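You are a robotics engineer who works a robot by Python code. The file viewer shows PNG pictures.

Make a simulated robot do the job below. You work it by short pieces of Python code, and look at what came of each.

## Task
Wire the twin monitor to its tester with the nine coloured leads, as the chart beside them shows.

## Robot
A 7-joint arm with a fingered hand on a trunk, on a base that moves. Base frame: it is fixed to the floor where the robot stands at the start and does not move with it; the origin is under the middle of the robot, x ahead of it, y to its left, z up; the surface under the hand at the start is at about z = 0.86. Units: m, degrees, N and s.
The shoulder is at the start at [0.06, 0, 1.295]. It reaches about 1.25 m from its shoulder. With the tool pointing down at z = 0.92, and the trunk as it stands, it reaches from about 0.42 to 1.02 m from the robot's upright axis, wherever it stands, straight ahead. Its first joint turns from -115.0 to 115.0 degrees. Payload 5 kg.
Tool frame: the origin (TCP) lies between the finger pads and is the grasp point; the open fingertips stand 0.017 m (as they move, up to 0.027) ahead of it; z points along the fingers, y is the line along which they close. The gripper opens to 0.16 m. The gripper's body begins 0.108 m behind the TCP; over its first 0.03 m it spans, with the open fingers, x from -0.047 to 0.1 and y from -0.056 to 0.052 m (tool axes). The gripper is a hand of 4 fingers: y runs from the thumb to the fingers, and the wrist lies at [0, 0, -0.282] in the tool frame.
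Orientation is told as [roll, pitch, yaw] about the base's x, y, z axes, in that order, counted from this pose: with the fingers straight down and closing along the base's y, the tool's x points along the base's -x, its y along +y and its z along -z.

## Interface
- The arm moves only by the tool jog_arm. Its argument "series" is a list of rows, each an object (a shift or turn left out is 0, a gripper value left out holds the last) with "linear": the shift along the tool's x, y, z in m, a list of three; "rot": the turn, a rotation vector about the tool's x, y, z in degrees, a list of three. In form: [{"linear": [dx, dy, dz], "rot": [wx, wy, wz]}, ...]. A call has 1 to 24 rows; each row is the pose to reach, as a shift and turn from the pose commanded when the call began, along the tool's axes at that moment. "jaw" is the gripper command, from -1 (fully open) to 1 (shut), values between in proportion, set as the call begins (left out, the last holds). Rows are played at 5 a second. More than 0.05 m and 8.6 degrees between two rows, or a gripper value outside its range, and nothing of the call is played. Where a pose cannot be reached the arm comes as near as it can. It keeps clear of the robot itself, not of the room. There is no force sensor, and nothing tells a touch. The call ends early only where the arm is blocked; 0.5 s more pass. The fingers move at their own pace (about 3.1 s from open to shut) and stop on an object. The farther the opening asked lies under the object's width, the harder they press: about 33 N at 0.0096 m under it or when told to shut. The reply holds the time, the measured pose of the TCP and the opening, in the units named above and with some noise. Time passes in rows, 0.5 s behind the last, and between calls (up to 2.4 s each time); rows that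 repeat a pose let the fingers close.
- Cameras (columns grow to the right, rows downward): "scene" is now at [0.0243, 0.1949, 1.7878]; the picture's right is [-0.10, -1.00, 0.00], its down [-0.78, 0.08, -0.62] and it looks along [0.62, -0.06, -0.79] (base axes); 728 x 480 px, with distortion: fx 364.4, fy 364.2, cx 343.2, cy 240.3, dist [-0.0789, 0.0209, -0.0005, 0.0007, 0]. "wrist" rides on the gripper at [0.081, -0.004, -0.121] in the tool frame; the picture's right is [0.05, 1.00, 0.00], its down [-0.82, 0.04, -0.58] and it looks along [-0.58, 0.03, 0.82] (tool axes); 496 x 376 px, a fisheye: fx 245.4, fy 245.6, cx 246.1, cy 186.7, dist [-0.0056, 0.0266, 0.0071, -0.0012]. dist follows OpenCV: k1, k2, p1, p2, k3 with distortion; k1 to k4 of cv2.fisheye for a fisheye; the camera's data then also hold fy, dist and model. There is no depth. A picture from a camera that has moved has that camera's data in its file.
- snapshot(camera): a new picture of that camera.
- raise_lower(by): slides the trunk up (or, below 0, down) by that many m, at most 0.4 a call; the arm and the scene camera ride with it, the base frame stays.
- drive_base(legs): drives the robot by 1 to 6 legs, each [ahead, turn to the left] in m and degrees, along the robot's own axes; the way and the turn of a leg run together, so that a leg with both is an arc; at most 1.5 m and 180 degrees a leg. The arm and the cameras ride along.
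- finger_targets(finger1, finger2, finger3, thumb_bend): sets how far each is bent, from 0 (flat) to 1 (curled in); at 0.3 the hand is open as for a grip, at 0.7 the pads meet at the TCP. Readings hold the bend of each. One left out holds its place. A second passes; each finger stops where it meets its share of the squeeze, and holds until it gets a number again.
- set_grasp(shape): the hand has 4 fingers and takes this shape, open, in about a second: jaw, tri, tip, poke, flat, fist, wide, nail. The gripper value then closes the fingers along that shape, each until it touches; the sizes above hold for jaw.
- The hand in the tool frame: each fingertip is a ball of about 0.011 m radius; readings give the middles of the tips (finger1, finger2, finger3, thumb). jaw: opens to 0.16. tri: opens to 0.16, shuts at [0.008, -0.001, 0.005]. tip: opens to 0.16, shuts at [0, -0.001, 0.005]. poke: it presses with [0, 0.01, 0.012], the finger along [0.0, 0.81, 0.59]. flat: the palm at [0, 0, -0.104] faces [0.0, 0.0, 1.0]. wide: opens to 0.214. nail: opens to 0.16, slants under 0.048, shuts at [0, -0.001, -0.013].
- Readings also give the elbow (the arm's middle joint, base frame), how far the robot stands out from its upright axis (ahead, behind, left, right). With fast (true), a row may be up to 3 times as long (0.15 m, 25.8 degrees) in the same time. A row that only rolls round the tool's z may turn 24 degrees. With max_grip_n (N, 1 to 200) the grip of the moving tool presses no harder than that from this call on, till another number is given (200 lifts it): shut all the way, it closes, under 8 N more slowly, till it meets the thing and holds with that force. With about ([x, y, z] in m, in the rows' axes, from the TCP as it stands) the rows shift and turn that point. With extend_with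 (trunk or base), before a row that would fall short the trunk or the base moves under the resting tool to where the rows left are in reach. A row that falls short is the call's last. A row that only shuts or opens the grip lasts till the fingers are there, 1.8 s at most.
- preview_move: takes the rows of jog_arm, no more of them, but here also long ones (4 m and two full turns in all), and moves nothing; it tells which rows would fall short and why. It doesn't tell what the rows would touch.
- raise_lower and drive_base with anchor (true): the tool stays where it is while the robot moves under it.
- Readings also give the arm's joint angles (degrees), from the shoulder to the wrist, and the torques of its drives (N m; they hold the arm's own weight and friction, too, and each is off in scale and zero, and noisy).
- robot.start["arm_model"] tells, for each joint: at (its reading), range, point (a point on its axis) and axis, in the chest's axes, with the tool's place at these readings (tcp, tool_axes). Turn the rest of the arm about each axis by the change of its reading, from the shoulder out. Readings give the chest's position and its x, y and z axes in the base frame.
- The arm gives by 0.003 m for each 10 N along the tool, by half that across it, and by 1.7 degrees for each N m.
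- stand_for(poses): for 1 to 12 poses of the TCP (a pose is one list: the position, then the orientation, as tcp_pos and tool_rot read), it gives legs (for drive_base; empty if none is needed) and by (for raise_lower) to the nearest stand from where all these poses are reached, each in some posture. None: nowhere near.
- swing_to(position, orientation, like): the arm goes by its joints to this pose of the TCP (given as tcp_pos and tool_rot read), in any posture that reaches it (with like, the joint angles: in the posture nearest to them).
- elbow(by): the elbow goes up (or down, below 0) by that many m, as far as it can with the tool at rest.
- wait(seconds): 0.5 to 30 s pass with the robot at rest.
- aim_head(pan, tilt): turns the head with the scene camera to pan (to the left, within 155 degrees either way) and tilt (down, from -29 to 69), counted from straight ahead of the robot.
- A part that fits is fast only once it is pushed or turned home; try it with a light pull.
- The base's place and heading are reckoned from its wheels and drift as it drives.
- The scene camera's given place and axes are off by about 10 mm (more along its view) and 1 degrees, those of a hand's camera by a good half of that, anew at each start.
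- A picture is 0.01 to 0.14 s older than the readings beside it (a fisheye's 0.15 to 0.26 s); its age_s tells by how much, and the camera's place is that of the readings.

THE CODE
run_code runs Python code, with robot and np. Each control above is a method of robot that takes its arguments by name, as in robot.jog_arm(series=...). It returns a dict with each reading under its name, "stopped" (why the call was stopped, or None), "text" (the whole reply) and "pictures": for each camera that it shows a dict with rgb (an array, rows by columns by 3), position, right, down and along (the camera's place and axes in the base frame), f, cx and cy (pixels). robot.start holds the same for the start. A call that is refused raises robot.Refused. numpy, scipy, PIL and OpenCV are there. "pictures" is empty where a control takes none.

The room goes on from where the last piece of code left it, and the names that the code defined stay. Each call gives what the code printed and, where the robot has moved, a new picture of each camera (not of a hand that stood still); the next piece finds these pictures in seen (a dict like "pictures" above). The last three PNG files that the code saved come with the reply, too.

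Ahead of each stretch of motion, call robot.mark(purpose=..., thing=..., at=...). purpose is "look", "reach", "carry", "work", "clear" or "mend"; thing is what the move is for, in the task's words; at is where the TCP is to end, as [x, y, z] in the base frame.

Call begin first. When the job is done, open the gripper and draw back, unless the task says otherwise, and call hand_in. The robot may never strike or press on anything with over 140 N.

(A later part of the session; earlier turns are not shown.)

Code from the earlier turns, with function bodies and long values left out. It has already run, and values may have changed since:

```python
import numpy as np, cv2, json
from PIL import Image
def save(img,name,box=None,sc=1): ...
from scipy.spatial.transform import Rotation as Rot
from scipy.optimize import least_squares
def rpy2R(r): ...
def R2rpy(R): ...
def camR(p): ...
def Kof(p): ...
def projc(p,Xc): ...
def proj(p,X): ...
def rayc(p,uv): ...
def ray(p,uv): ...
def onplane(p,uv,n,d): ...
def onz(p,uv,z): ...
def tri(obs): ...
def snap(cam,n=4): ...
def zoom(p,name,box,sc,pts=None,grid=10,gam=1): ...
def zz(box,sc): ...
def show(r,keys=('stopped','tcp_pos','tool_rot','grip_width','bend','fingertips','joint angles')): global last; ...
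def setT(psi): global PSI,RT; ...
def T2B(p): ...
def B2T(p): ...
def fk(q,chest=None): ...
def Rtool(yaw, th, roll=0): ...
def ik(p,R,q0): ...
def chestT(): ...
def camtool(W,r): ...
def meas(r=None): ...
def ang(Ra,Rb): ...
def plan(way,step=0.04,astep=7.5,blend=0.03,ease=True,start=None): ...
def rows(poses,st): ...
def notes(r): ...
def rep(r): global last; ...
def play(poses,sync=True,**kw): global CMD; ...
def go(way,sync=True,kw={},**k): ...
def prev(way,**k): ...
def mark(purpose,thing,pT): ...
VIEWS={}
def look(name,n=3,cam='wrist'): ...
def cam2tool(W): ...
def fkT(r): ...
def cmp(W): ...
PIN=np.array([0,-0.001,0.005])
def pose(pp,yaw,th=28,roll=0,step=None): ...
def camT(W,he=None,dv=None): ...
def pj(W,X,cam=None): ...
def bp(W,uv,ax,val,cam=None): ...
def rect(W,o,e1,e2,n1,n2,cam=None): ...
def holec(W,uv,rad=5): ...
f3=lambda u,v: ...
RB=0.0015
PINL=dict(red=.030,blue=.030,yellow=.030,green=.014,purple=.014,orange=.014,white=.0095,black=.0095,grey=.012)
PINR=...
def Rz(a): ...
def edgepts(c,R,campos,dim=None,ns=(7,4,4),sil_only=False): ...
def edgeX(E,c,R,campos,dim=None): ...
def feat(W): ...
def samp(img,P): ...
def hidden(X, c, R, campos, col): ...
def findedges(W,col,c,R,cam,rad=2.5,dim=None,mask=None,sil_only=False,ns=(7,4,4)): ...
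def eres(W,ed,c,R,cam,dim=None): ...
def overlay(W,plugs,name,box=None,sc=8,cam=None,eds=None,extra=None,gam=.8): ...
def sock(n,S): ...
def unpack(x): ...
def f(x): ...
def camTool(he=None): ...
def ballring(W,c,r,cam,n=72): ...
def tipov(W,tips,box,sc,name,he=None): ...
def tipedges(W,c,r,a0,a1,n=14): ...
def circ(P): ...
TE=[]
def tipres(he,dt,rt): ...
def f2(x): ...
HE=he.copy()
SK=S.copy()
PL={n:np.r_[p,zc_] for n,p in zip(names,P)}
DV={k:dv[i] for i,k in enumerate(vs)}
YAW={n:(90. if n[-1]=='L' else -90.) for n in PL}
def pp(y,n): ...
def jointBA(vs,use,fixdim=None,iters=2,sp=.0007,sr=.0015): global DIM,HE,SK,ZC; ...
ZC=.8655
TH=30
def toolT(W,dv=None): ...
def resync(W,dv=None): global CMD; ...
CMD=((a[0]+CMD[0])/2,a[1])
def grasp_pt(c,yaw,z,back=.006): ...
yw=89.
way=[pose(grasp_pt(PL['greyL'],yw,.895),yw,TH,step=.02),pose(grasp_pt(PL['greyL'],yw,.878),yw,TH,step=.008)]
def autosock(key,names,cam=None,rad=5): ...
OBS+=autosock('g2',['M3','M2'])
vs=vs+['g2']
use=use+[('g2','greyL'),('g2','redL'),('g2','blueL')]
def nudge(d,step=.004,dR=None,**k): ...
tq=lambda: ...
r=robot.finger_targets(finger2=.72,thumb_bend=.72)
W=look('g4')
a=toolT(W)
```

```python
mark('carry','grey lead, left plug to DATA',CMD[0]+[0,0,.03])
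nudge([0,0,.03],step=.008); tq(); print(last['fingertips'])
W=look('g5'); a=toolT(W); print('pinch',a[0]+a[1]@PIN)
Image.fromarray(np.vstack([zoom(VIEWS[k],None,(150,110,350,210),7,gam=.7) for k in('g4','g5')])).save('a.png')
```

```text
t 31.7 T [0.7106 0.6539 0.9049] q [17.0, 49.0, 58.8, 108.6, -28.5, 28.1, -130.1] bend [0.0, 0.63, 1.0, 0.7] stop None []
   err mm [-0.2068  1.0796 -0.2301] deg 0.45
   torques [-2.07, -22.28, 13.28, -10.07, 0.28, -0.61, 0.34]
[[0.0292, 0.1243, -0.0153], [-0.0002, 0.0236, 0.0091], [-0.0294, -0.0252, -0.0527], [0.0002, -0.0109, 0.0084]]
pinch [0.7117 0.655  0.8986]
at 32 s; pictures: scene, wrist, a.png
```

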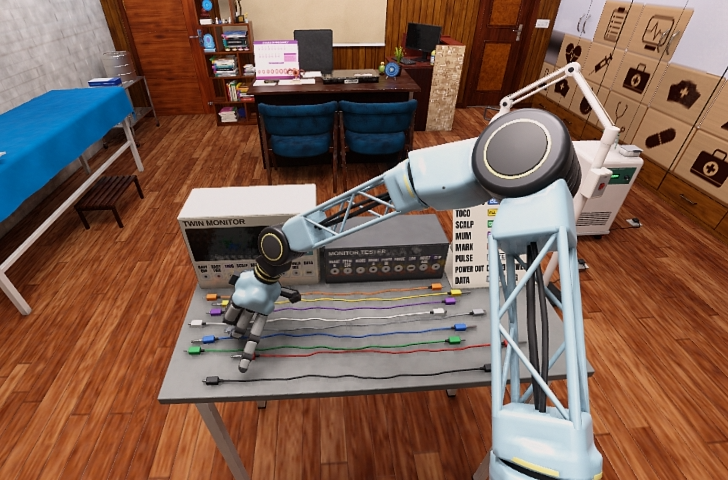

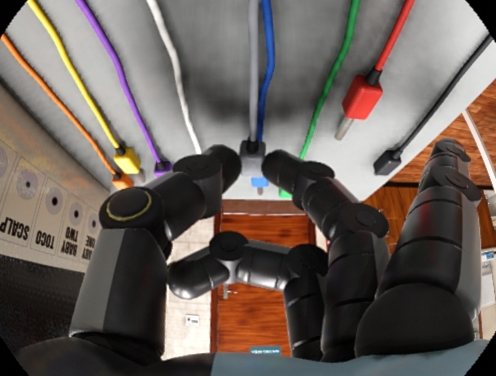

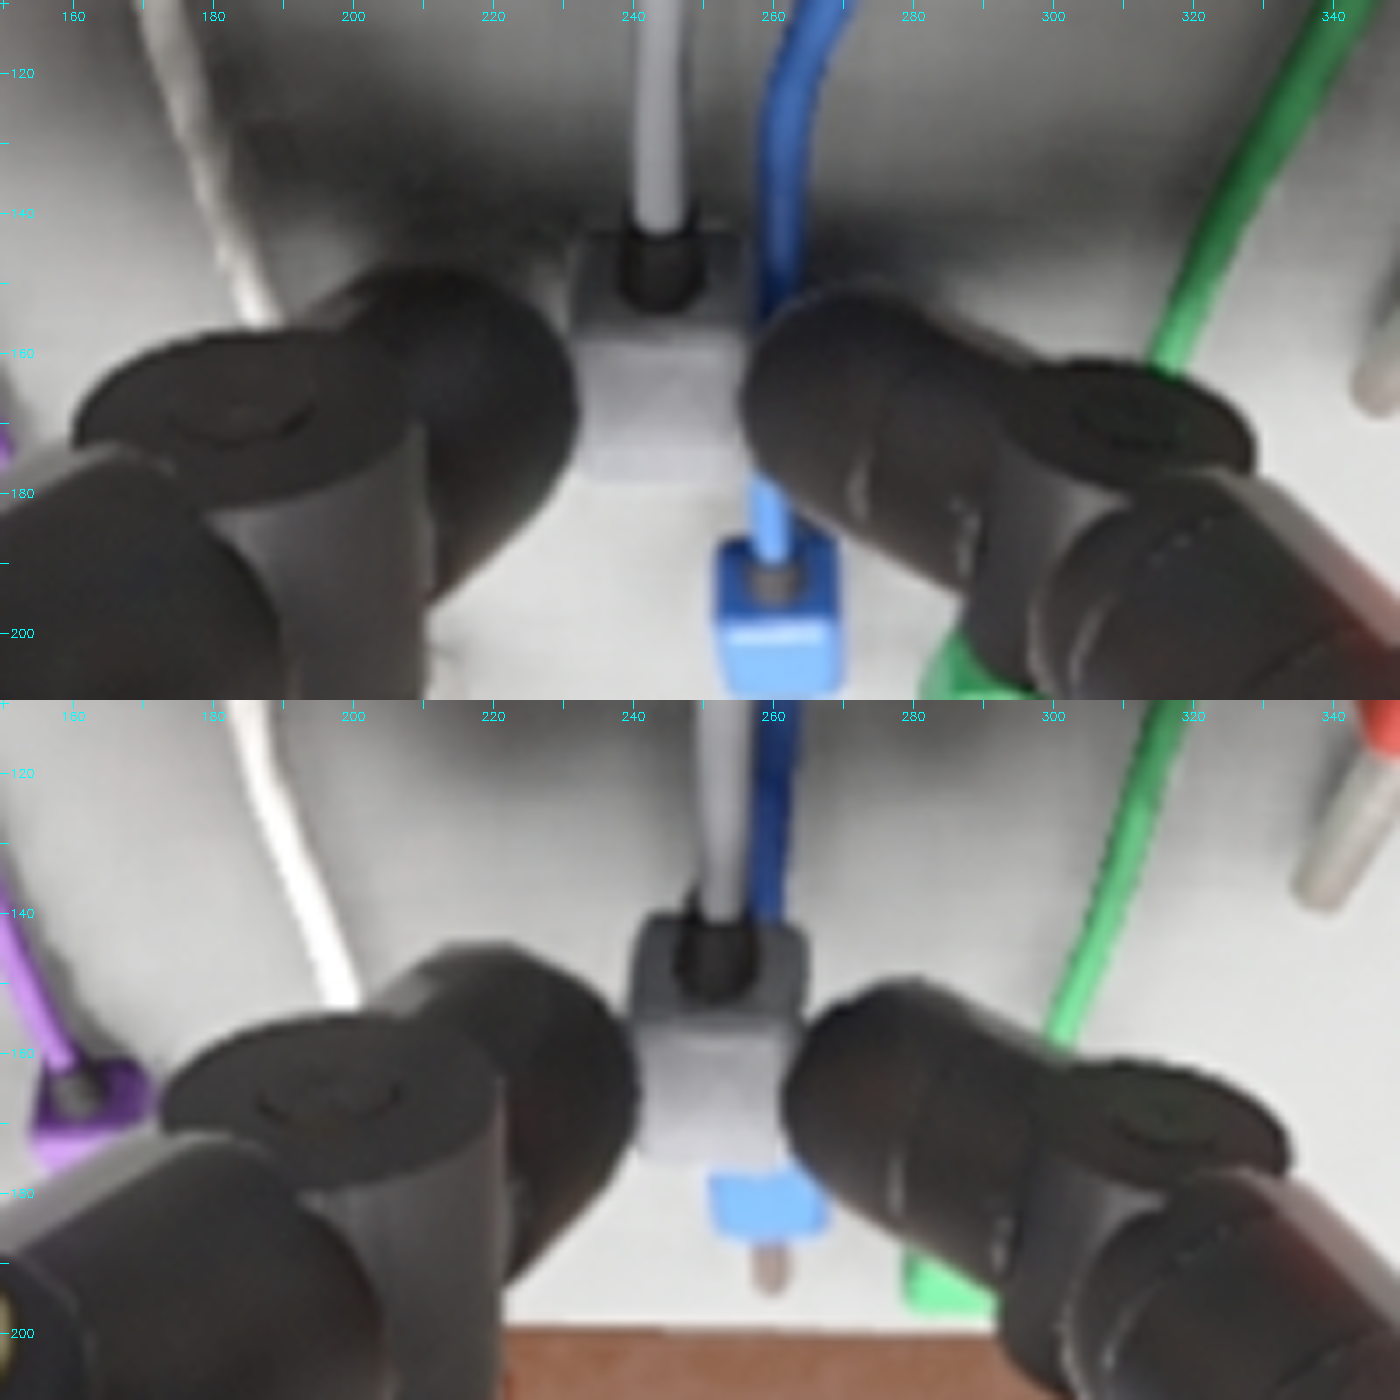

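```python
DIM=np.array([.0265,.0152,.0123]); PINL['grey']=.009
def hidden(X,c,R,campos,col):
    bad=np.zeros(len(X),bool); d=X-campos; L=np.linalg.norm(d,axis=1); d=d/L[:,None]
    for x0,x1,rr in((-DIM[0]/2-.035,-DIM[0]/2,.0046),(DIM[0]/2+.003,DIM[0]/2+PINL[col],PINR[col]+.0006)):
        if col=='grey' and x0>0: continue
        A=c+np.linspace(x0,x1,30)[:,None]*R[:,0]; B=A-campos
        dist=np.linalg.norm(np.cross(d[:,None],B[None]),axis=2); dep=d@B.T
        bad|=((dist<rr)&(dep<L[:,None]+.001)).any(1)
    return bad
def tipmask(W,cam,tool=None):
    m=np.zeros((376,496),np.uint8); T=W['rd']['fingertips']; ct=camTool()
    for i,r in((1,.0112),(3,.0126)):
        for k in np.linspace(0,1,5):
            t=np.array(T[i])+k*np.array([0,np.sign(T[i][1]-(T[1][1]+T[3][1])/2)*.018,-.018])
            cv2.fillPoly(m,[ballring(W,t,r,ct).round().astype(np.int32)],1)
    return m
def fitplug(W,col,c0,R0_,cam,sig=(.003,.003,.003,5,5,5),rads=(4,3,2,1.5),mask=None,extra=None,verbose=True):
    sg=np.r_[sig[:3],np.radians(sig[3:])]; x=np.zeros(6)
    P=lambda x:(c0+R0_@x[:3],R0_@Rot.from_rotvec(x[3:]).as_matrix())
    for rad in rads:
        ed=findedges(W,col,*P(x),cam,rad=rad,mask=mask,ns=(9,9,5))
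        def F(x):
            z=eres(W,ed,*P(x),cam)/.45; r=[z/(1+.5*z*z)**.25,x/sg]
            if extra: r.append(extra(*P(x)))
            return np.concatenate(r)
        s=least_squares(F,x,x_scale=sg); x=s.x
    C=np.linalg.inv(s.jac.T@s.jac); c,R=P(x)
    J=np.c_[np.eye(3),-np.array([[0,0,0],[0,0,-1],[0,1,0]])*(DIM[0]/2+PINL[col])]
    if verbose: print('fit',col,'n',len(ed[0]),'res',np.round(np.median(np.abs(eres(W,ed,c,R,cam))),2),'d mm',x[:3]*1000,'deg',np.degrees(x[3:]).round(1),'tip sd',np.sqrt(np.diag(J@C@J.T))*1000)
    return c,R,ed
RPT=Rtool(0,TH).T   # nominal plug axes in the tool frame
def nominal(W,fwd=.006,down=.008):
    T=np.array(W['rd']['fingertips']); m=(T[1]+T[3])/2+[0,.0007,0]; m[0]=0
    return m+RPT@np.array([fwd,0,-down]),RPT
def inhand(W,col,c0=None,R0_=None,name='a.png',**k):
    if c0 is None: c0,R0_=nominal(W)
    c,R,ed=fitplug(W,col,c0,R0_,camTool(),mask=tipmask(W,None),**k)
    T=np.array(W['rd']['fingertips']); m=(T[1]+T[3])/2
    print('  centre from pinch (plug axes) mm',R.T@(c-m)*1000,'roll,pitch,yaw vs nominal',Rot.from_matrix(RPT.T@R).as_euler('xyz',degrees=True).round(1))
    if name: overlay(W,[(col,c,R)],name,None,12,camTool(),[ed],gam=.7)
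    return c,R
cH,RH=inhand(VIEWS['g5'],'grey')
def sockpose(n): return sock(n,SK),Rz(np.degrees(SK[2] if n[0]=='M' else SK[5]))
def Rx(a): return Rot.from_euler('x',a,degrees=True).as_matrix()
def insert_pose(n,col,cH,RH,gap,roll=0,off=(0,0)):
    # tool pose that puts the plug's tip 'gap' in front of the panel, on the socket's axis
    s,Rs_=sockpose(n); Rp=Rs_@Rx(roll); c=s+Rs_@np.array([-(gap+PINL[col]+DIM[0]/2),off[0],off[1]])
    Rt=Rp@RH.T; return c-Rt@cH,Rt
print(sockpose('M8')[0],insert_pose('M8','grey',cH,RH,.028))
```

```text
fit grey n 26 res 0.15 d mm [-2.4262  0.231   1.5772] deg [3.9 0.3 0.2] tip sd [1.3993 2.4005 0.7017]
  centre from pinch (plug axes) mm [ 3.6136  0.4823 -6.4498] roll,pitch,yaw vs nominal [3.9 0.3 0.2]
[0.8722 0.4765 0.9114] (array([0.8138, 0.4708, 0.9258]), array([[-0.8634,  0.0122,  0.5044],
       [-0.0238,  0.9976, -0.0649],
       [-0.504 , -0.068 , -0.861 ]]))
at 32 s; pictures: a.png
```

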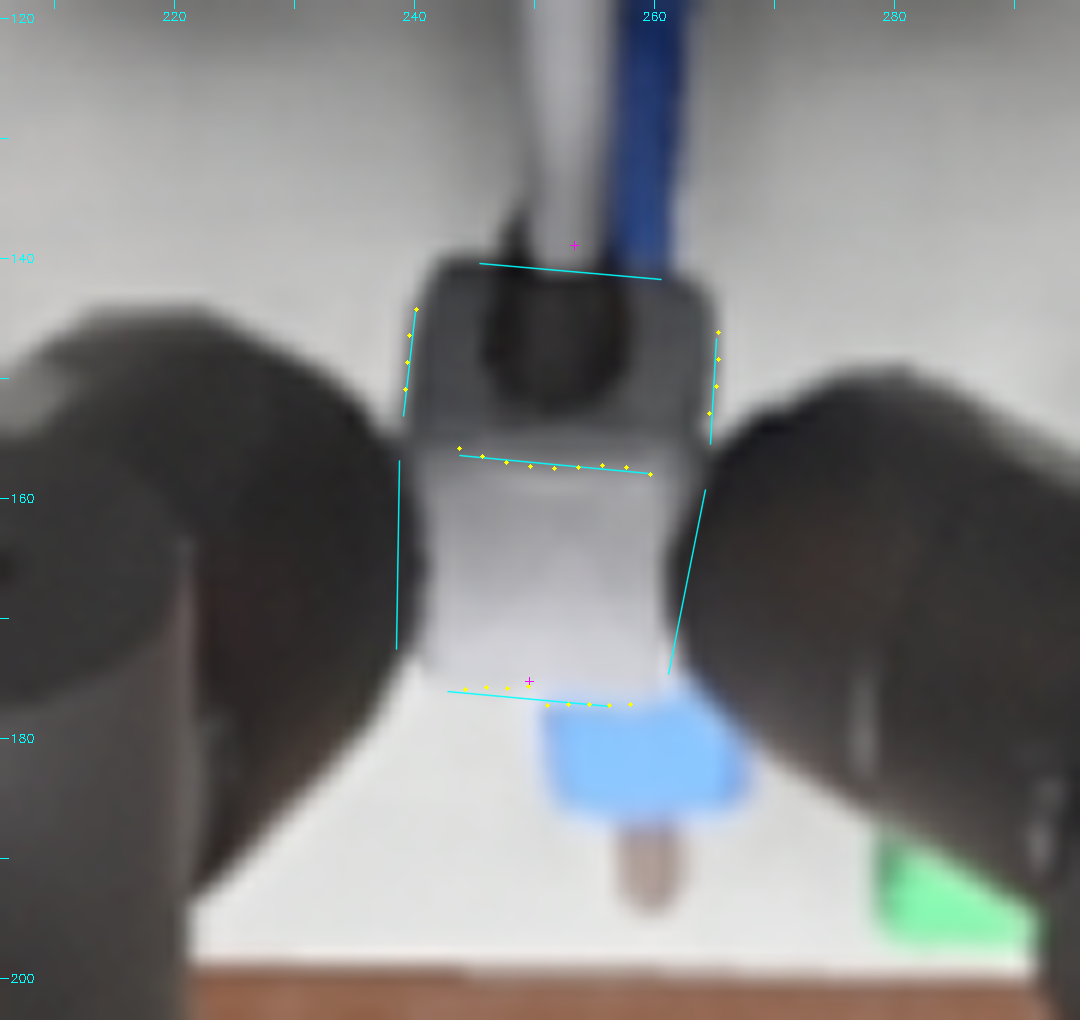

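```python
resync(VIEWS['g5'])
tgt=insert_pose('M8','grey',cH,Rot.from_matrix([RH,RPT]).mean().as_matrix(),.028)
way=[((0.72,0.60,0.945),Rtool(60,TH)),((0.775,0.485,0.94),Rtool(5,TH)),(tgt[0],tgt[1],.02)]
prev(way)
mark('carry','grey lead, left plug to DATA',tgt[0]); go(way,sync=False,step=.03); print(last['fingertips'])
W=look('g6'); a=toolT(W); print('cam tool-CMD',(a[0]-CMD[0])*1000,ang(a[1],CMD[1]))
cH,RH=inhand(W,'grey',sig=(.003,.002,.003,5,5,2))
def sockov(W,im,box,sc,cam,names):
    t=np.linspace(0,2*np.pi,50)
    for n in names:
        s,R=sockpose(n)
        for r in(.012,.003):
            q=(pj(W,s+r*(np.cos(t)[:,None]*R[:,1]+np.sin(t)[:,None]*R[:,2]),cam)-box[:2]+.5)*sc-.5; cv2.polylines(im,[q.round().astype(np.int32)],True,(0,255,0),1,cv2.LINE_AA)
    return im
ALLS=[p+str(i) for p in'MT' for i in range(9)]
box=(60,110,440,260); Image.fromarray(sockov(W,zoom(W,None,box,4,gam=.7),box,4,camT(W),ALLS)).save('b.png')
```

```text
16 rows
every row is in reach
fingertips at the last pose, as now bent (base frame): [[0.961, 0.203, 0.922], [0.951, 0.095, 0.919], [0.926, 0.056, 0.99], [0.935, 0.064, 0.921]]
t 35.9 T [0.8126 0.4726 0.9261] q [-32.8, 27.3, -10.6, 115.3, -40.3, 14.2, -28.0] bend [0.0, 0.63, 1.0, 0.7] stop None []
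   err mm [-1.2437  2.2796  0.5095] deg 0.17
[[0.0292, 0.1243, -0.0153], [-0.0002, 0.0236, 0.0091], [-0.0294, -0.0252, -0.0527], [0.0002, -0.0109, 0.0084]]
cam tool-CMD [ 0.1246  0.7396 -0.224 ] 0.367284579220908
fit grey n 29 res 0.14 d mm [-0.5271  0.936  -0.5621] deg [ 7.1 -5.  -1. ] tip sd [1.9251 0.9612 0.876 ]
  centre from pinch (plug axes) mm [ 4.6752  0.6297 -9.1479] roll,pitch,yaw vs nominal [ 7.1 -4.9 -1.3]
at 36 s; pictures: scene, wrist, a.png, b.png
```

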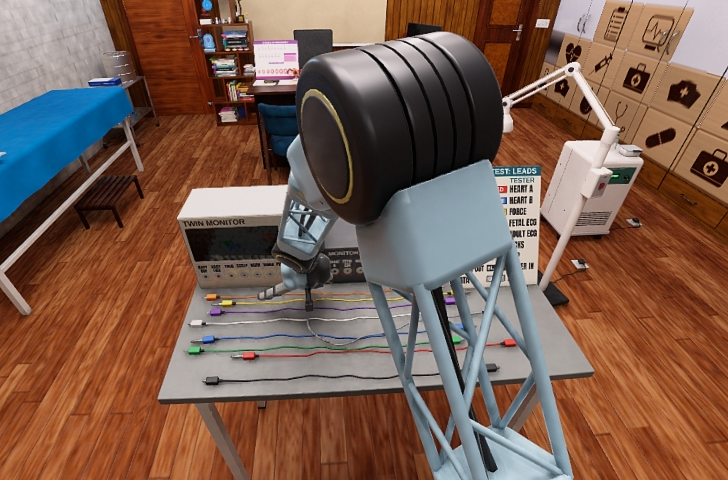

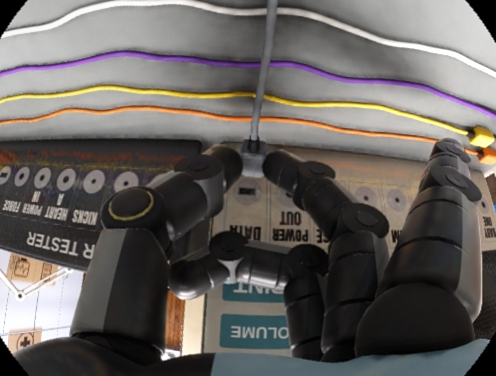

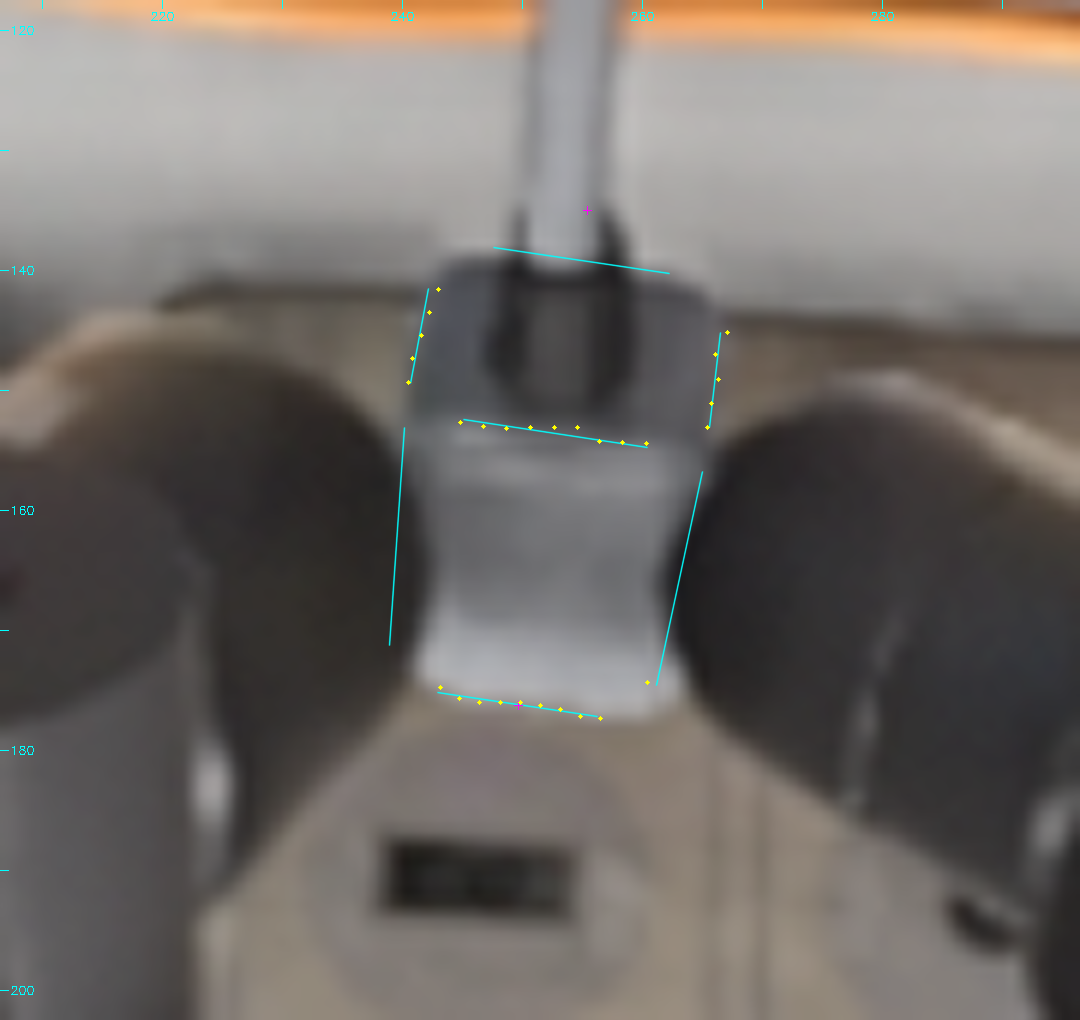

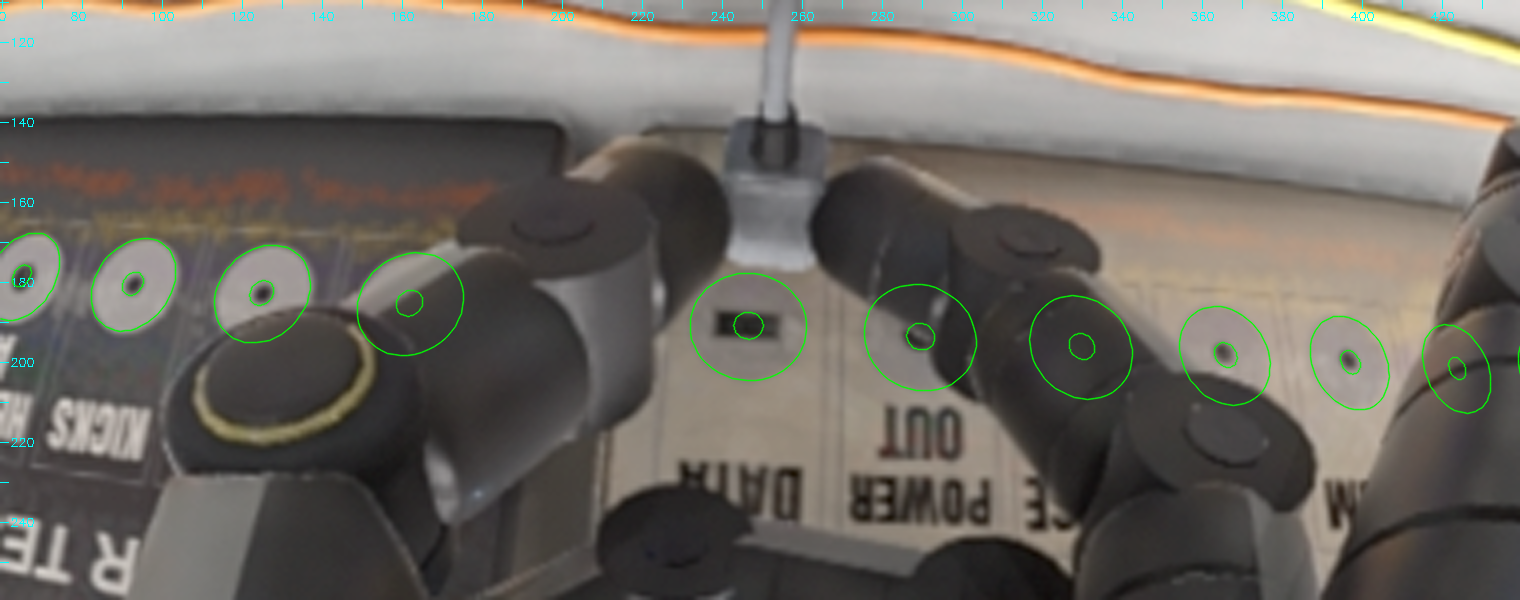

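```python
from scipy.spatial import ConvexHull
CORN=np.array([[a,b,c] for a in(-1,1) for b in(-1,1) for c in(-1,1)],float)
def silh(c,R,campos,dim,rb,ds=.0016):
    # samples: (unit inner-box point, outward direction in plug axes)
    h=dim/2-rb; e=R.T@(campos-c); w=-e/np.linalg.norm(e); a=np.cross(w,[.1,.2,1]); a/=np.linalg.norm(a); b=np.cross(w,a)
    D=CORN*h-e; q=np.c_[D@a,D@b]/(D@w)[:,None]; v=ConvexHull(q).vertices; n=len(v); S=[];ms=[]
    for i in range(n):
        A,B=D[v[i]],D[v[(i+1)%n]]; m=np.cross(A,B); m/=np.linalg.norm(m); m*=-np.sign(m@(-e)); ms.append(m)
        L=np.linalg.norm(np.cross(A/np.linalg.norm(A),B)); k=max(1,int(L/ds))
        for t in(np.arange(k+1)/k): S.append((CORN[v[i]]*(1-t)+CORN[v[(i+1)%n]]*t,m))
    for i in range(n):
        m0,m1=ms[i-1],ms[i]
        if m0@m1<.75: m=m0+m1; S.append((CORN[v[i]],m/np.linalg.norm(m)))
    return np.array([s[0] for s in S]),np.array([s[1] for s in S])
def silX(U,M,c,R,dim,rb): return c+(U*(dim/2-rb)+M*rb)@R.T
def hidden(X,c,R,campos,col):
    bad=np.zeros(len(X),bool); d=X-campos; d=d/np.linalg.norm(d,axis=1)[:,None]
    for x0,x1,rr in((-DIM[0]/2-.03,-DIM[0]/2,.0044),(DIM[0]/2,DIM[0]/2+PINL[col],PINR[col]+.0008)):
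        A=c+np.linspace(x0,x1,30)[:,None]*R[:,0]; B=A-campos
        if x0>0:
            # pin counts only if its tip shows beyond the body
            e=R.T@(campos-c); 
            if e[0]<0 and abs(e[1])<.03 and (PINL[col])*e[2]/(-e[0]+DIM[0]/2)+min(PINR[col],.002)<DIM[2]/2-.0005: continue
        bad|=(np.linalg.norm(np.cross(d[:,None],B[None]),axis=2)<rr).any(1)
    return bad
def findedges(W,col,c,R,cam,rad=2.5,dim=None,rb=None,mask=None,**k):
    dim=DIM if dim is None else dim; rb=RB if rb is None else rb
    U,M=silh(c,R,cam[0],dim,rb); X=silX(U,M,c,R,dim,rb); uv=pj(W,X,cam)
    T=np.cross(M@R.T,X-cam[0]); t=pj(W,X+T*.003,cam)-uv; t/=np.linalg.norm(t,axis=1)[:,None]; n=np.c_[-t[:,1],t[:,0]]
    n*=np.sign(((pj(W,X+M@R.T*.001,cam)-uv)*n).sum(1))[:,None]
    ok=~hidden(X,c,R,cam[0],col)&(uv[:,0]>4)&(uv[:,0]<491)&(uv[:,1]>4)&(uv[:,1]<371)
    if mask is not None:
        ii=np.clip(uv.round().astype(int),0,[495,375]); ok&=mask[ii[:,1],ii[:,0]]==0
    if not ok.any(): return (np.zeros((0,3)),)*2,np.zeros((0,2)),np.zeros((0,2)),np.zeros(0)
    U,M,uv,t,n=U[ok],M[ok],uv[ok],t[ok],n[ok]
    s=np.arange(-rad-1,rad+1.01,.25); P=uv[:,None,None]+n[:,None,None]*s[None,:,None,None]+t[:,None,None]*np.array([-.6,0,.6])[None,None,:,None]
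    x0,y0=np.maximum(np.floor(P.reshape(-1,2).min(0)).astype(int)-4,0); x1,y1=np.ceil(P.reshape(-1,2).max(0)).astype(int)+5
    V=samp(feat(W)[y0:y1,x0:x1],P-[x0,y0]).mean(2); keep=[];pt=[];wt=[]
    for i in range(len(U)):
        g=np.linalg.norm(V[i,5:]-V[i,:-5],axis=1); ss=(s[5:]+s[:-5])/2; gw=g*np.exp(-.5*(ss/rad)**2)
        cand=[j for j in range(1,len(g)-1) if g[j]>=g[j-1] and g[j]>g[j+1]]
        if not cand: continue
        j=max(cand,key=lambda j:gw[j])
        if g[j]<2.5: continue
        off=.5*(g[j-1]-g[j+1])/(g[j-1]-2*g[j]+g[j+1]-1e-9)
        keep.append(i); pt.append(uv[i]+n[i]*(ss[j]+off*.25)); wt.append(min(1,g[j]/10))
    return (U[keep],M[keep]),np.array(pt).reshape(-1,2),n[keep],np.array(wt)
def eres(W,ed,c,R,cam,dim=None,rb=None):
    (U,M),pt,n,w=ed
    if not len(U): return np.zeros(0)
    return ((pj(W,silX(U,M,c,R,DIM if dim is None else dim,RB if rb is None else rb),cam)-pt)*n).sum(1)*w
def overlay(W,plugs,name,box=None,sc=8,cam=None,eds=None,extra=None,gam=.8):
    cam=cam or camT(W)
    if box is None:
        uv=np.vstack([pj(W,c,cam) for _,c,R in plugs]); box=(max(0,int(uv[:,0].min()-42)),max(0,int(uv[:,1].min()-32)),min(496,int(uv[:,0].max()+42)),min(376,int(uv[:,1].max()+50)))
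    im=zoom(W,None,box,sc,gam=gam); f=lambda q:tuple(int(round(x)) for x in((q-box[:2]+.5)*sc-.5))
    for col,c,R in plugs:
        U,M=silh(c,R,cam[0],DIM,RB); q=pj(W,silX(U,M,c,R,DIM,RB),cam); q=q[ConvexHull(q).vertices]
        cv2.polylines(im,[np.array([f(x) for x in q],np.int32)],True,(0,255,255),1,cv2.LINE_AA)
        t=np.linspace(0,2*np.pi,24)
        for x,r in((-DIM[0]/2-.01,.0029),(DIM[0]/2+PINL[col],PINR[col])):
            if col=='grey' and x>0: ring=np.array([[0,a*.006,b*.00225] for a,b in((1,1),(1,-1),(-1,-1),(-1,1))])
            else: ring=np.c_[0*t,np.cos(t),np.sin(t)]*r
            cv2.polylines(im,[np.array([f(x) for x in pj(W,c+(ring+[x,0,0])@R.T,cam)],np.int32)],True,(255,0,255),1,cv2.LINE_AA)
        E=np.array([[-DIM[0]/2+.3*RB,s*(DIM[1]/2-RB),DIM[2]/2-.3*RB] for s in(-1,1)]); q=pj(W,c+E@R.T,cam); cv2.line(im,f(q[0]),f(q[1]),(0,160,255),1)
    for ed in eds or []:
        for q in ed[1]: cv2.circle(im,f(q),2,(255,255,0),-1)
    if extra is not None: sockov(W,im,np.array(box),sc,extra[0],extra[1])
    if name: Image.fromarray(im).save(name)
    return im
RB=.002
def jointBA(vs,use,iters=3,sp=.0007,sr=.003,fixdim=False):
    global HE,SK,DIM,ZC,RB
    pn=sorted({u[1] for u in use}); nv=len(vs); nT=len(TE); D0=np.r_[DIM,RB]
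    x=np.r_[HE,SK,ZC,DIM,RB,np.array([DV.get(k,np.zeros(6)) for k in vs]).ravel(),np.array([[*PL[n][:2],YAW[n]*.001] for n in pn]).ravel(),np.zeros(3*nT),.0105,.012]
    def un(x):
        i=19+6*nv; j=i+3*len(pn); return x[:6],x[6:14],x[14],x[15:19],x[19:i].reshape(-1,6),x[i:j].reshape(-1,3),x[j:-2].reshape(-1,3),x[-2:]
    for it in range(iters):
        he,S,zc,dim,dv,P,dt,rt=un(x); cams={k:camT(VIEWS[k],he,dv[i]) for i,k in enumerate(vs)}
        eds=[findedges(VIEWS[k],n[:-1],np.r_[P[pn.index(n),:2],zc],Rz(P[pn.index(n),2]*1000),cams[k],rad=3.5 if it==0 else 1.8,dim=dim[:3],rb=dim[3],mask=tipmask(VIEWS[k],None)) for k,n in use]
        def F(x):
            he,S,zc,dim,dv,P,dt,rt=un(x); cams={k:camT(VIEWS[k],he,dv[i]) for i,k in enumerate(vs)}
            r=[he[:3]/.005,he[3:]/.01,(dv[:,:3]/sp).ravel(),(dv[:,3:]/sr).ravel(),tipres(he,dt,rt),[(S[7]-.036)/.00003],(dim-D0)/(1e-5 if fixdim else .002)]
            for k,n,uv in OBS:
                if k in vs: r.append((pj(VIEWS[k],sock(n,S),cams[k])[0]-uv)/.2)
            for (k,n),e in zip(use,eds):
                q=P[pn.index(n)]; z=eres(VIEWS[k],e,np.r_[q[:2],zc],Rz(q[2]*1000),cams[k],dim[:3],dim[3])/.6; r.append(z/(1+.7*z*z)**.25)
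            return np.concatenate(r)
        s=least_squares(F,x,x_scale=.001,max_nfev=6); x=s.x
    he,S,zc,dim,dv,P,dt,rt=un(x); sd=np.sqrt(np.diag(np.linalg.pinv(s.jac.T@s.jac)))
    print('cost',s.cost,len(s.fun)); print('he',he,sd[:6]); print('S',S,sd[6:14]); print('zc',zc,sd[14],'dim',dim,sd[15:19]); print(dv*1000)
    HE=he.copy();SK=S.copy();ZC=zc;DIM=dim[:3].copy();RB=dim[3]
    for i,k in enumerate(vs): DV[k]=dv[i].copy()
    for n,q in zip(pn,P): PL[n]=np.r_[q[:2],zc]; YAW[n]=q[2]*1000; print(n,PL[n],round(YAW[n],1))
    return eds
OBS+=autosock('g6',['T1','T2','T3','M5','M4'])+autosock('g6',['M8'],rad=11)
for k in('g3','g4','g5'): OBS+=autosock(k,['M3','M2'])
PL['greyL'][1]=.6635
vs=['w2','t1','m1','g1','g2','g3','g4','g5','g6']
use=use+[('g3','greyL'),('g3','redL'),('g3','blueL'),('g4','redL'),('g5','redL'),('g5','blackL')]
eds=jointBA(vs,use)
overlay(VIEWS['g3'],[(n[:-1],PL[n],Rz(YAW[n])) for n in('greyL','redL','blueL')],'a.png',(210,90,410,225),8,camT(VIEWS['g3'],HE,DV['g3']),eds[-6:-3])
```

```text
T1 [125.2889 183.0182] [0.3505 0.2868]
T2 [ 93.0983 180.7768] [0.4002 0.3223]
T3 [ 65.3371 178.9869] [0.3728 0.5261]
M5 [365.3008 197.6603] [-0.6526 -0.5991]
M4 [396.5652 199.492 ] [-0.5744 -0.5788]
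M8 [245.8073 190.7951] [-0.8319 -0.1218]
M3 [ 15.8277 211.9545] [-3.5312 -0.4464]
M2 [ 45.4675 225.6875] [-3.1593 -0.2223]
M3 [ 19.4161 210.8341] [-2.4693 -0.3036]
M2 [ 48.6534 224.3982] [-2.3798 -0.3562]
M3 [ 27.5979 183.9855] [-2.0295 -0.0981]
M2 [ 54.2831 200.821 ] [-1.8947  0.0144]
cost 104.46779019486485 1161
he [ 0.0043  0.003   0.0031 -0.0077 -0.004   0.0134] [0.0004 0.0004 0.0005 0.0021 0.0022 0.0015]
S [ 0.8742  0.6201 -0.0109  0.8704  0.2602 -0.0093  0.911   0.036 ] [0.0005 0.0006 0.0023 0.0007 0.0006 0.0027 0.0006 0.    ]
zc 0.8648633215541187 0.0006852305809568358 dim [0.0277 0.0159 0.0139 0.0031] [0.0002 0.0001 0.0002 0.0002]
[[-0.1578  0.0094 -0.4056 -1.223   1.4665  0.3743]
 [ 0.3328  0.6518 -0.4627 -0.9804  0.4128  2.2248]
 [-0.1809 -0.3033 -0.132  -0.6671  1.3228  1.4139]
 [ 0.7971 -1.3817  1.1808  3.3939  3.9158 -9.277 ]
 [ 0.3981 -0.7475  0.5266 -0.6808 -1.5629  1.9791]
 [-0.4161  1.3651 -0.2221 -0.0318  1.6633  1.0779]
 [-0.5525 -0.2639 -0.4393 -0.4058 -2.0724  3.3197]
 [ 0.1379  0.3246 -0.198   0.303   1.6922  1.0678]
 [-0.358   0.3454  0.1524  0.8502  0.0026 -2.2183]]
blackL [0.5764 0.6974 0.8649] 88.7
blueL [0.6918 0.7304 0.8649] 89.5
blueR [0.6858 0.0963 0.8649] -90.7
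greenR [0.6469 0.1233 0.8649] -91.1
greyL [0.7099 0.6639 0.8649] 91.9
orangeL [0.8396 0.7512 0.8649] 89.9
orangeR [0.834  0.1171 0.8649] -91.2
purpleL [0.7826 0.7285 0.8649] 89.1
purpleR [0.7761 0.0944 0.8649] -90.1
redL [0.6383 0.6219 0.8649] 88.6
redR [ 0.6263 -0.0111  0.8649] -91.4
yellowL [0.8126 0.7032 0.8649] 89.3
yellowR [0.8062 0.0688 0.8649] -90.5
at 36 s; pictures: a.png
```

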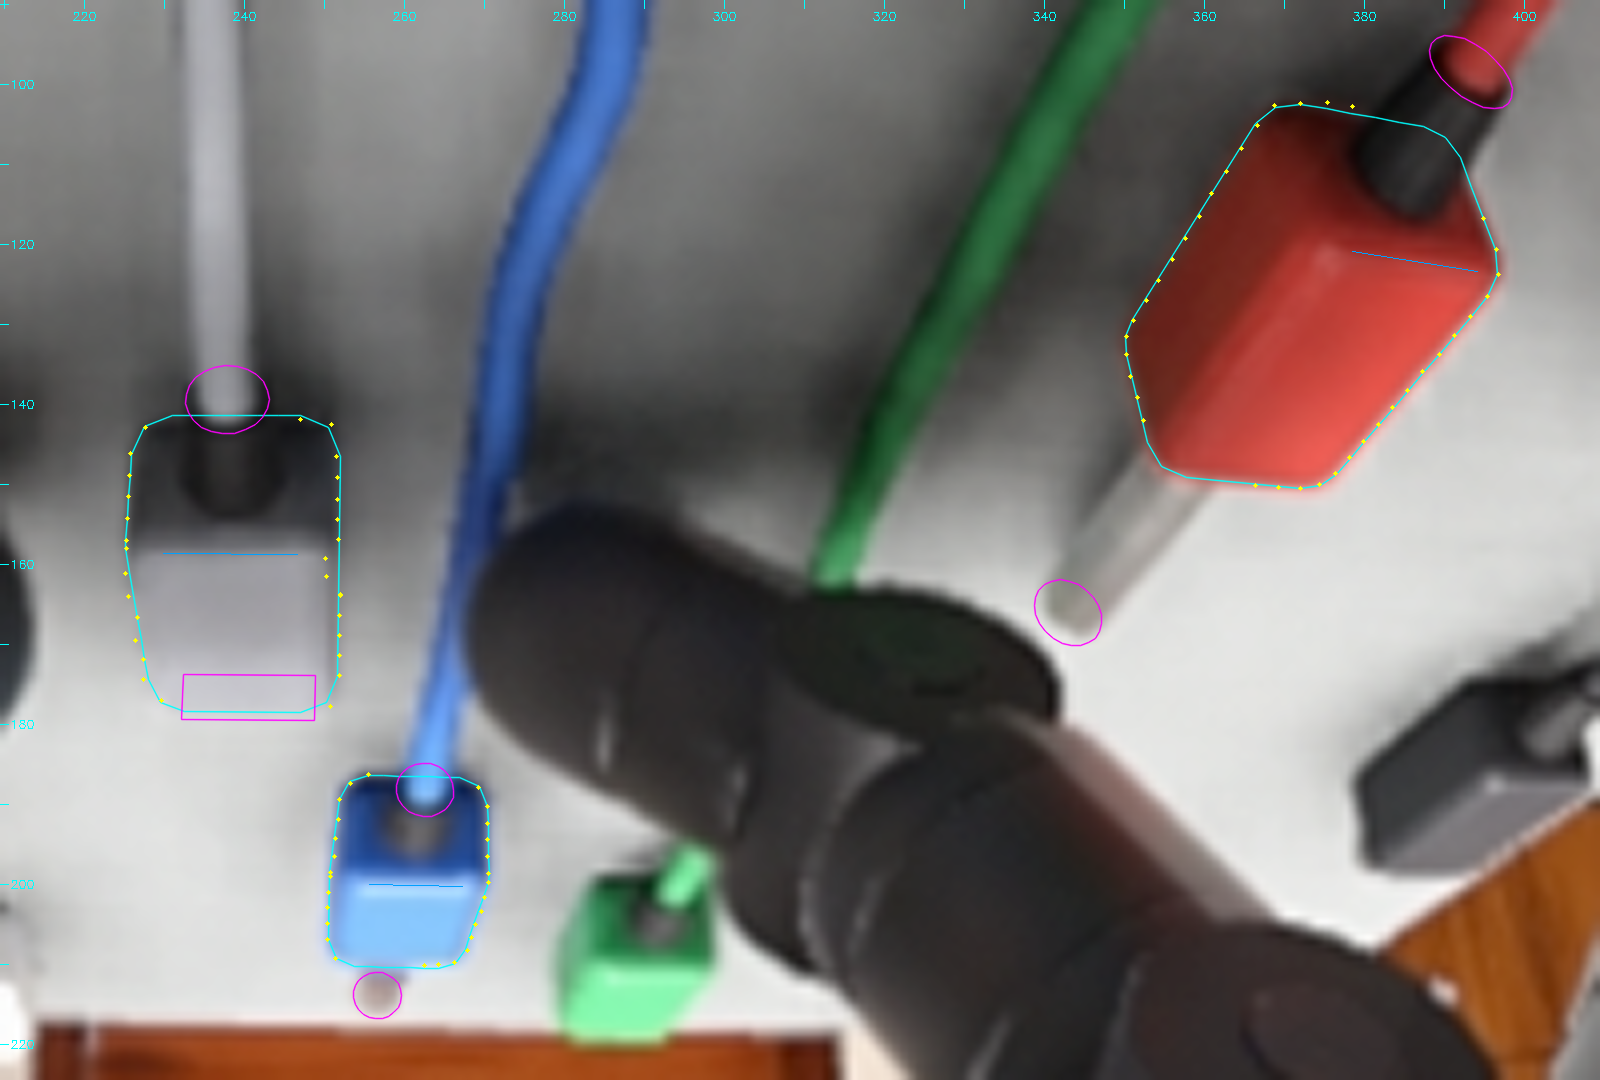

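```python
DIM=np.array([.0278,.0159,.0139]); RB=.0031
# on-table pose of the grey plug in the hand, at the pinch
W=VIEWS['g4']; cam=camT(W,HE,DV['g4'])
c,R,ed=fitplug(W,'grey',PL['greyL']+[-.001,0,0],Rz(90),cam,sig=(.002,.002,.0002,.5,.5,3),mask=tipmask(W,None))
tp,tR=toolT(W,DV['g4']); cH4,RH4=tR.T@(c-tp),tR.T@R; T=np.array(W['rd']['fingertips']); m4=(T[1]+T[3])/2
print(c,'from pinch',RH4.T@(cH4-m4)*1000,Rot.from_matrix(RPT.T@RH4).as_euler('xyz',degrees=True))
ims=[overlay(W,[('grey',c,R)],None,(215,125,285,205),8,cam,[ed],gam=.7)]
for k in('g5','g6'):
    W=VIEWS[k]; T=np.array(W['rd']['fingertips']); m=(T[1]+T[3])/2
    c,R=inhand(W,'grey',cH4+m-m4,RH4,name=None,sig=(.0012,.0015,.0012,5,3,2))
    ims.append(overlay(W,[('grey',c,R)],None,(215,125,285,205),8,camTool(),[findedges(W,'grey',c,R,camTool(),1.5,mask=tipmask(W,None))],gam=.7))
cH,RH=c,R
Image.fromarray(np.hstack(ims)).save('a.png')
def tipstate(W,n,col,cH,RH,dv=None):
    tp,tR=toolT(W,dv); c=tp+tR@cH; R=tR@RH; s,Rs_=sockpose(n); tip=c+R[:,0]*(DIM[0]/2+PINL[col])
    d=Rs_.T@(tip-s); e=Rot.from_matrix(Rs_.T@R).as_euler('xyz',degrees=True); print('tip - socket (in,left,up) mm',(d*1000).round(1),'roll,pitch,yaw',e.round(1),'body gap',round(-(d[0]-PINL[col])*1000,1)); return d,e
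tipstate(VIEWS['g6'],'M8','grey',cH,RH,DV['g6'])
```

```text
fit grey n 2 res 0.35 d mm [ 0.7009 -0.306   0.0189] deg [ 0.  -0.   0.9] tip sd [0.6565 0.4424 0.2795]
[0.7092 0.6646 0.8649] from pinch [ 7.7607  2.4174 -8.714 ] [0.3945 0.4187 1.7723]
fit grey n 2 res 0.06 d mm [-0.3049 -1.0587 -0.1355] deg [ 2.8 -0.5  0.4] tip sd [0.8811 0.4964 0.63  ]
  centre from pinch (plug axes) mm [ 7.3877  0.8727 -8.9672] roll,pitch,yaw vs nominal [ 3.2 -0.1  2.1]
fit grey n 2 res 0.11 d mm [-0.5904 -0.4247 -0.4895] deg [ 4.9 -0.1  0.1] tip sd [0.9491 0.8393 1.0517]
  centre from pinch (plug axes) mm [ 7.1643  1.1883 -9.3461] roll,pitch,yaw vs nominal [5.3 0.4 1.9]
tip - socket (in,left,up) mm [-24.7   3.4  -2.7] roll,pitch,yaw [3.3 0.4 2.1] body gap 33.7
at 36 s; pictures: a.png
```

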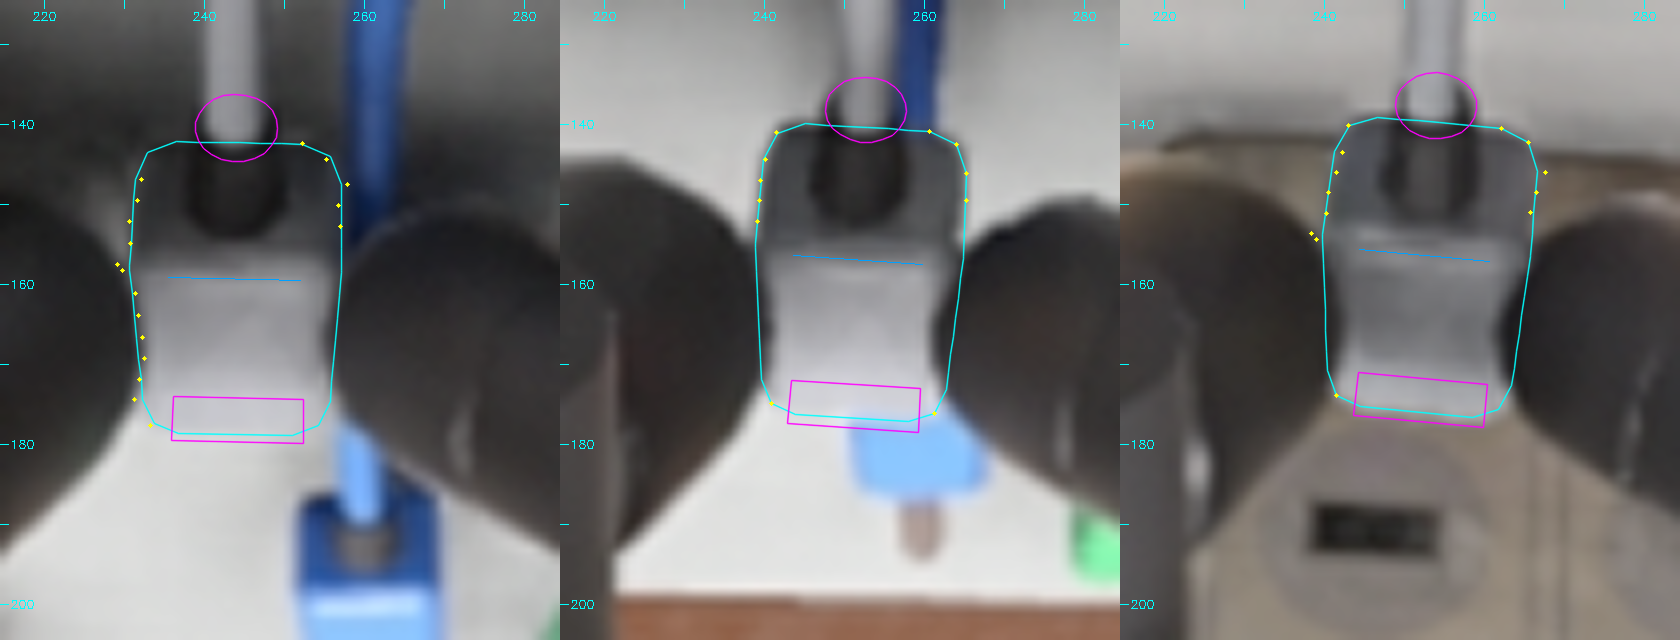

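```python
def hidden(X,c,R,campos,col):
    bad=np.zeros(len(X),bool); d=X-campos; d=d/np.linalg.norm(d,axis=1)[:,None]; e=R.T@(campos-c)
    for x0,x1,rr in((-DIM[0]/2-.03,-DIM[0]/2,.0040),(DIM[0]/2,DIM[0]/2+PINL[col],PINR[col]+.0006)):
        A=c+np.linspace(x0,x1,30)[:,None]*R[:,0]; B=A-campos
        if x0>0 and e[0]<0 and abs(e[1])<.03 and PINL[col]*e[2]/(-e[0]+DIM[0]/2)+min(PINR[col],.002)<DIM[2]/2: continue
        bad|=(np.linalg.norm(np.cross(d[:,None],B[None]),axis=2)<rr).any(1)
    return bad
def fitplug(W,col,c0,R0_,cam,sig=(.003,.003,.003,5,5,5),rads=(4,3,2,1.5),mask=None,extra=None,verbose=True):
    sg=np.r_[sig[:3],np.radians(sig[3:])]; x=np.zeros(6)
    P=lambda x:(c0+R0_@x[:3],R0_@Rot.from_rotvec(x[3:]).as_matrix())
    for rad in rads:
        ed=findedges(W,col,*P(x),cam,rad=rad,mask=mask)
        def F(x):
            z=eres(W,ed,*P(x),cam)/.4; r=[z/(1+.7*z*z)**.25,x/sg]
            if extra: r.append(extra(*P(x)))
            return np.concatenate(r)
        s=least_squares(F,x,x_scale=sg); x=s.x
    C=np.linalg.inv(s.jac.T@s.jac); c,R=P(x)
    J=np.c_[np.eye(3),-np.array([[0,0,0],[0,0,-1],[0,1,0]])*(DIM[0]/2+PINL[col])]
    if verbose: print('fit',col,'n',len(ed[1]),'res',np.round(np.median(np.abs(eres(W,ed,c,R,cam))),2),'d mm',(x[:3]*1000).round(1),'deg',np.degrees(x[3:]).round(1),'tip sd',(np.sqrt(np.diag(J@C@J.T))*1000).round(1))
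    return c,R,ed
silh.__defaults__=(.011,) if False else silh.__defaults__
def silh(c,R,campos,dim,rb,ds=.007):
    h=dim/2-rb; e=R.T@(campos-c); w=-e/np.linalg.norm(e); a=np.cross(w,[.1,.2,1]); a/=np.linalg.norm(a); b=np.cross(w,a)
    D=CORN*h-e; q=np.c_[D@a,D@b]/(D@w)[:,None]; v=ConvexHull(q).vertices; n=len(v); S=[];ms=[]
    for i in range(n):
        A,B=D[v[i]],D[v[(i+1)%n]]; m=np.cross(A,B); m/=np.linalg.norm(m); m*=-np.sign(m@(-e)); ms.append(m)
        L=np.linalg.norm(np.cross(A/np.linalg.norm(A),B/np.linalg.norm(B))); k=max(1,int(L/ds))
        for t in(np.arange(k+1)/k): S.append((CORN[v[i]]*(1-t)+CORN[v[(i+1)%n]]*t,m))
    for i in range(n):
        m0,m1=ms[i-1],ms[i]; k=int(np.degrees(np.arccos(np.clip(m0@m1,-1,1)))/22)
        for t in np.arange(1,k+1)/(k+1): m=m0*(1-t)+m1*t; S.append((CORN[v[i]],m/np.linalg.norm(m)))
    return np.array([s[0] for s in S]),np.array([s[1] for s in S])
W=VIEWS['g6']; T=np.array(W['rd']['fingertips']); m=(T[1]+T[3])/2
cH,RH=inhand(W,'grey',m+RPT@[.007,.001,-.009],RPT,sig=(.0012,.0015,.0012,5,3,2))
tipstate(W,'M8','grey',cH,RH,DV['g6'])
resync(W,DV['g6'])
tgt=insert_pose('M8','grey',cH,RH,.004)
go([(tgt[0],tgt[1],.007)],sync=False); tq()
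W=look('g7'); a=toolT(W); print('cam tool-CMD',(a[0]-CMD[0])*1000,ang(a[1],CMD[1]))
cH,RH=inhand(W,'grey',cH,RH,name=None,sig=(.0008,.001,.0008,3,2,2)); tipstate(W,'M8','grey',cH,RH)
overlay(W,[('grey',cH,RH)],'b.png',None,12,camTool(),extra=(camT(W),['M8']),gam=.7)
box=(30,110,460,260); Image.fromarray(sockov(W,zoom(W,None,box,4,gam=.7),box,4,camT(W),ALLS)).save('c.png')
```

```text
fit grey n 22 res 0.12 d mm [-0.3  1.1 -0.2] deg [6.6 1.2 0.2] tip sd [0.9 0.7 0.7]
  centre from pinch (plug axes) mm [ 6.8907  0.9856 -9.2546] roll,pitch,yaw vs nominal [6.6 1.2 0.2]
tip - socket (in,left,up) mm [-25.    2.5  -3. ] roll,pitch,yaw [4.6 1.1 0.4] body gap 34.0
t 37.8 T [0.8331 0.4704 0.9307] q [-34.3, 29.3, -11.0, 111.9, -46.7, 19.0, -23.0] bend [0.0, 0.63, 1.0, 0.7] stop None []
   err mm [-1.1008  0.3668  2.3282] deg 0.3
   torques [-3.25, -24.11, -6.79, -11.55, -0.3, 0.39, 0.26]
cam tool-CMD [-1.2692  1.1203  0.713 ] 0.30977263833831253
fit grey n 21 res 0.13 d mm [ 0.5 -0.  -0.1] deg [-0.   0.   0.1] tip sd [0.6 0.7 0.6]
  centre from pinch (plug axes) mm [ 7.3871  0.9497 -9.3369] roll,pitch,yaw vs nominal [6.6 1.2 0.3]
tip - socket (in,left,up) mm [-4.7  1.1  0.7] roll,pitch,yaw [-0.3 -0.1  0.1] body gap 13.7
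at 38 s; pictures: scene, wrist, a.png, b.png, c.png
```

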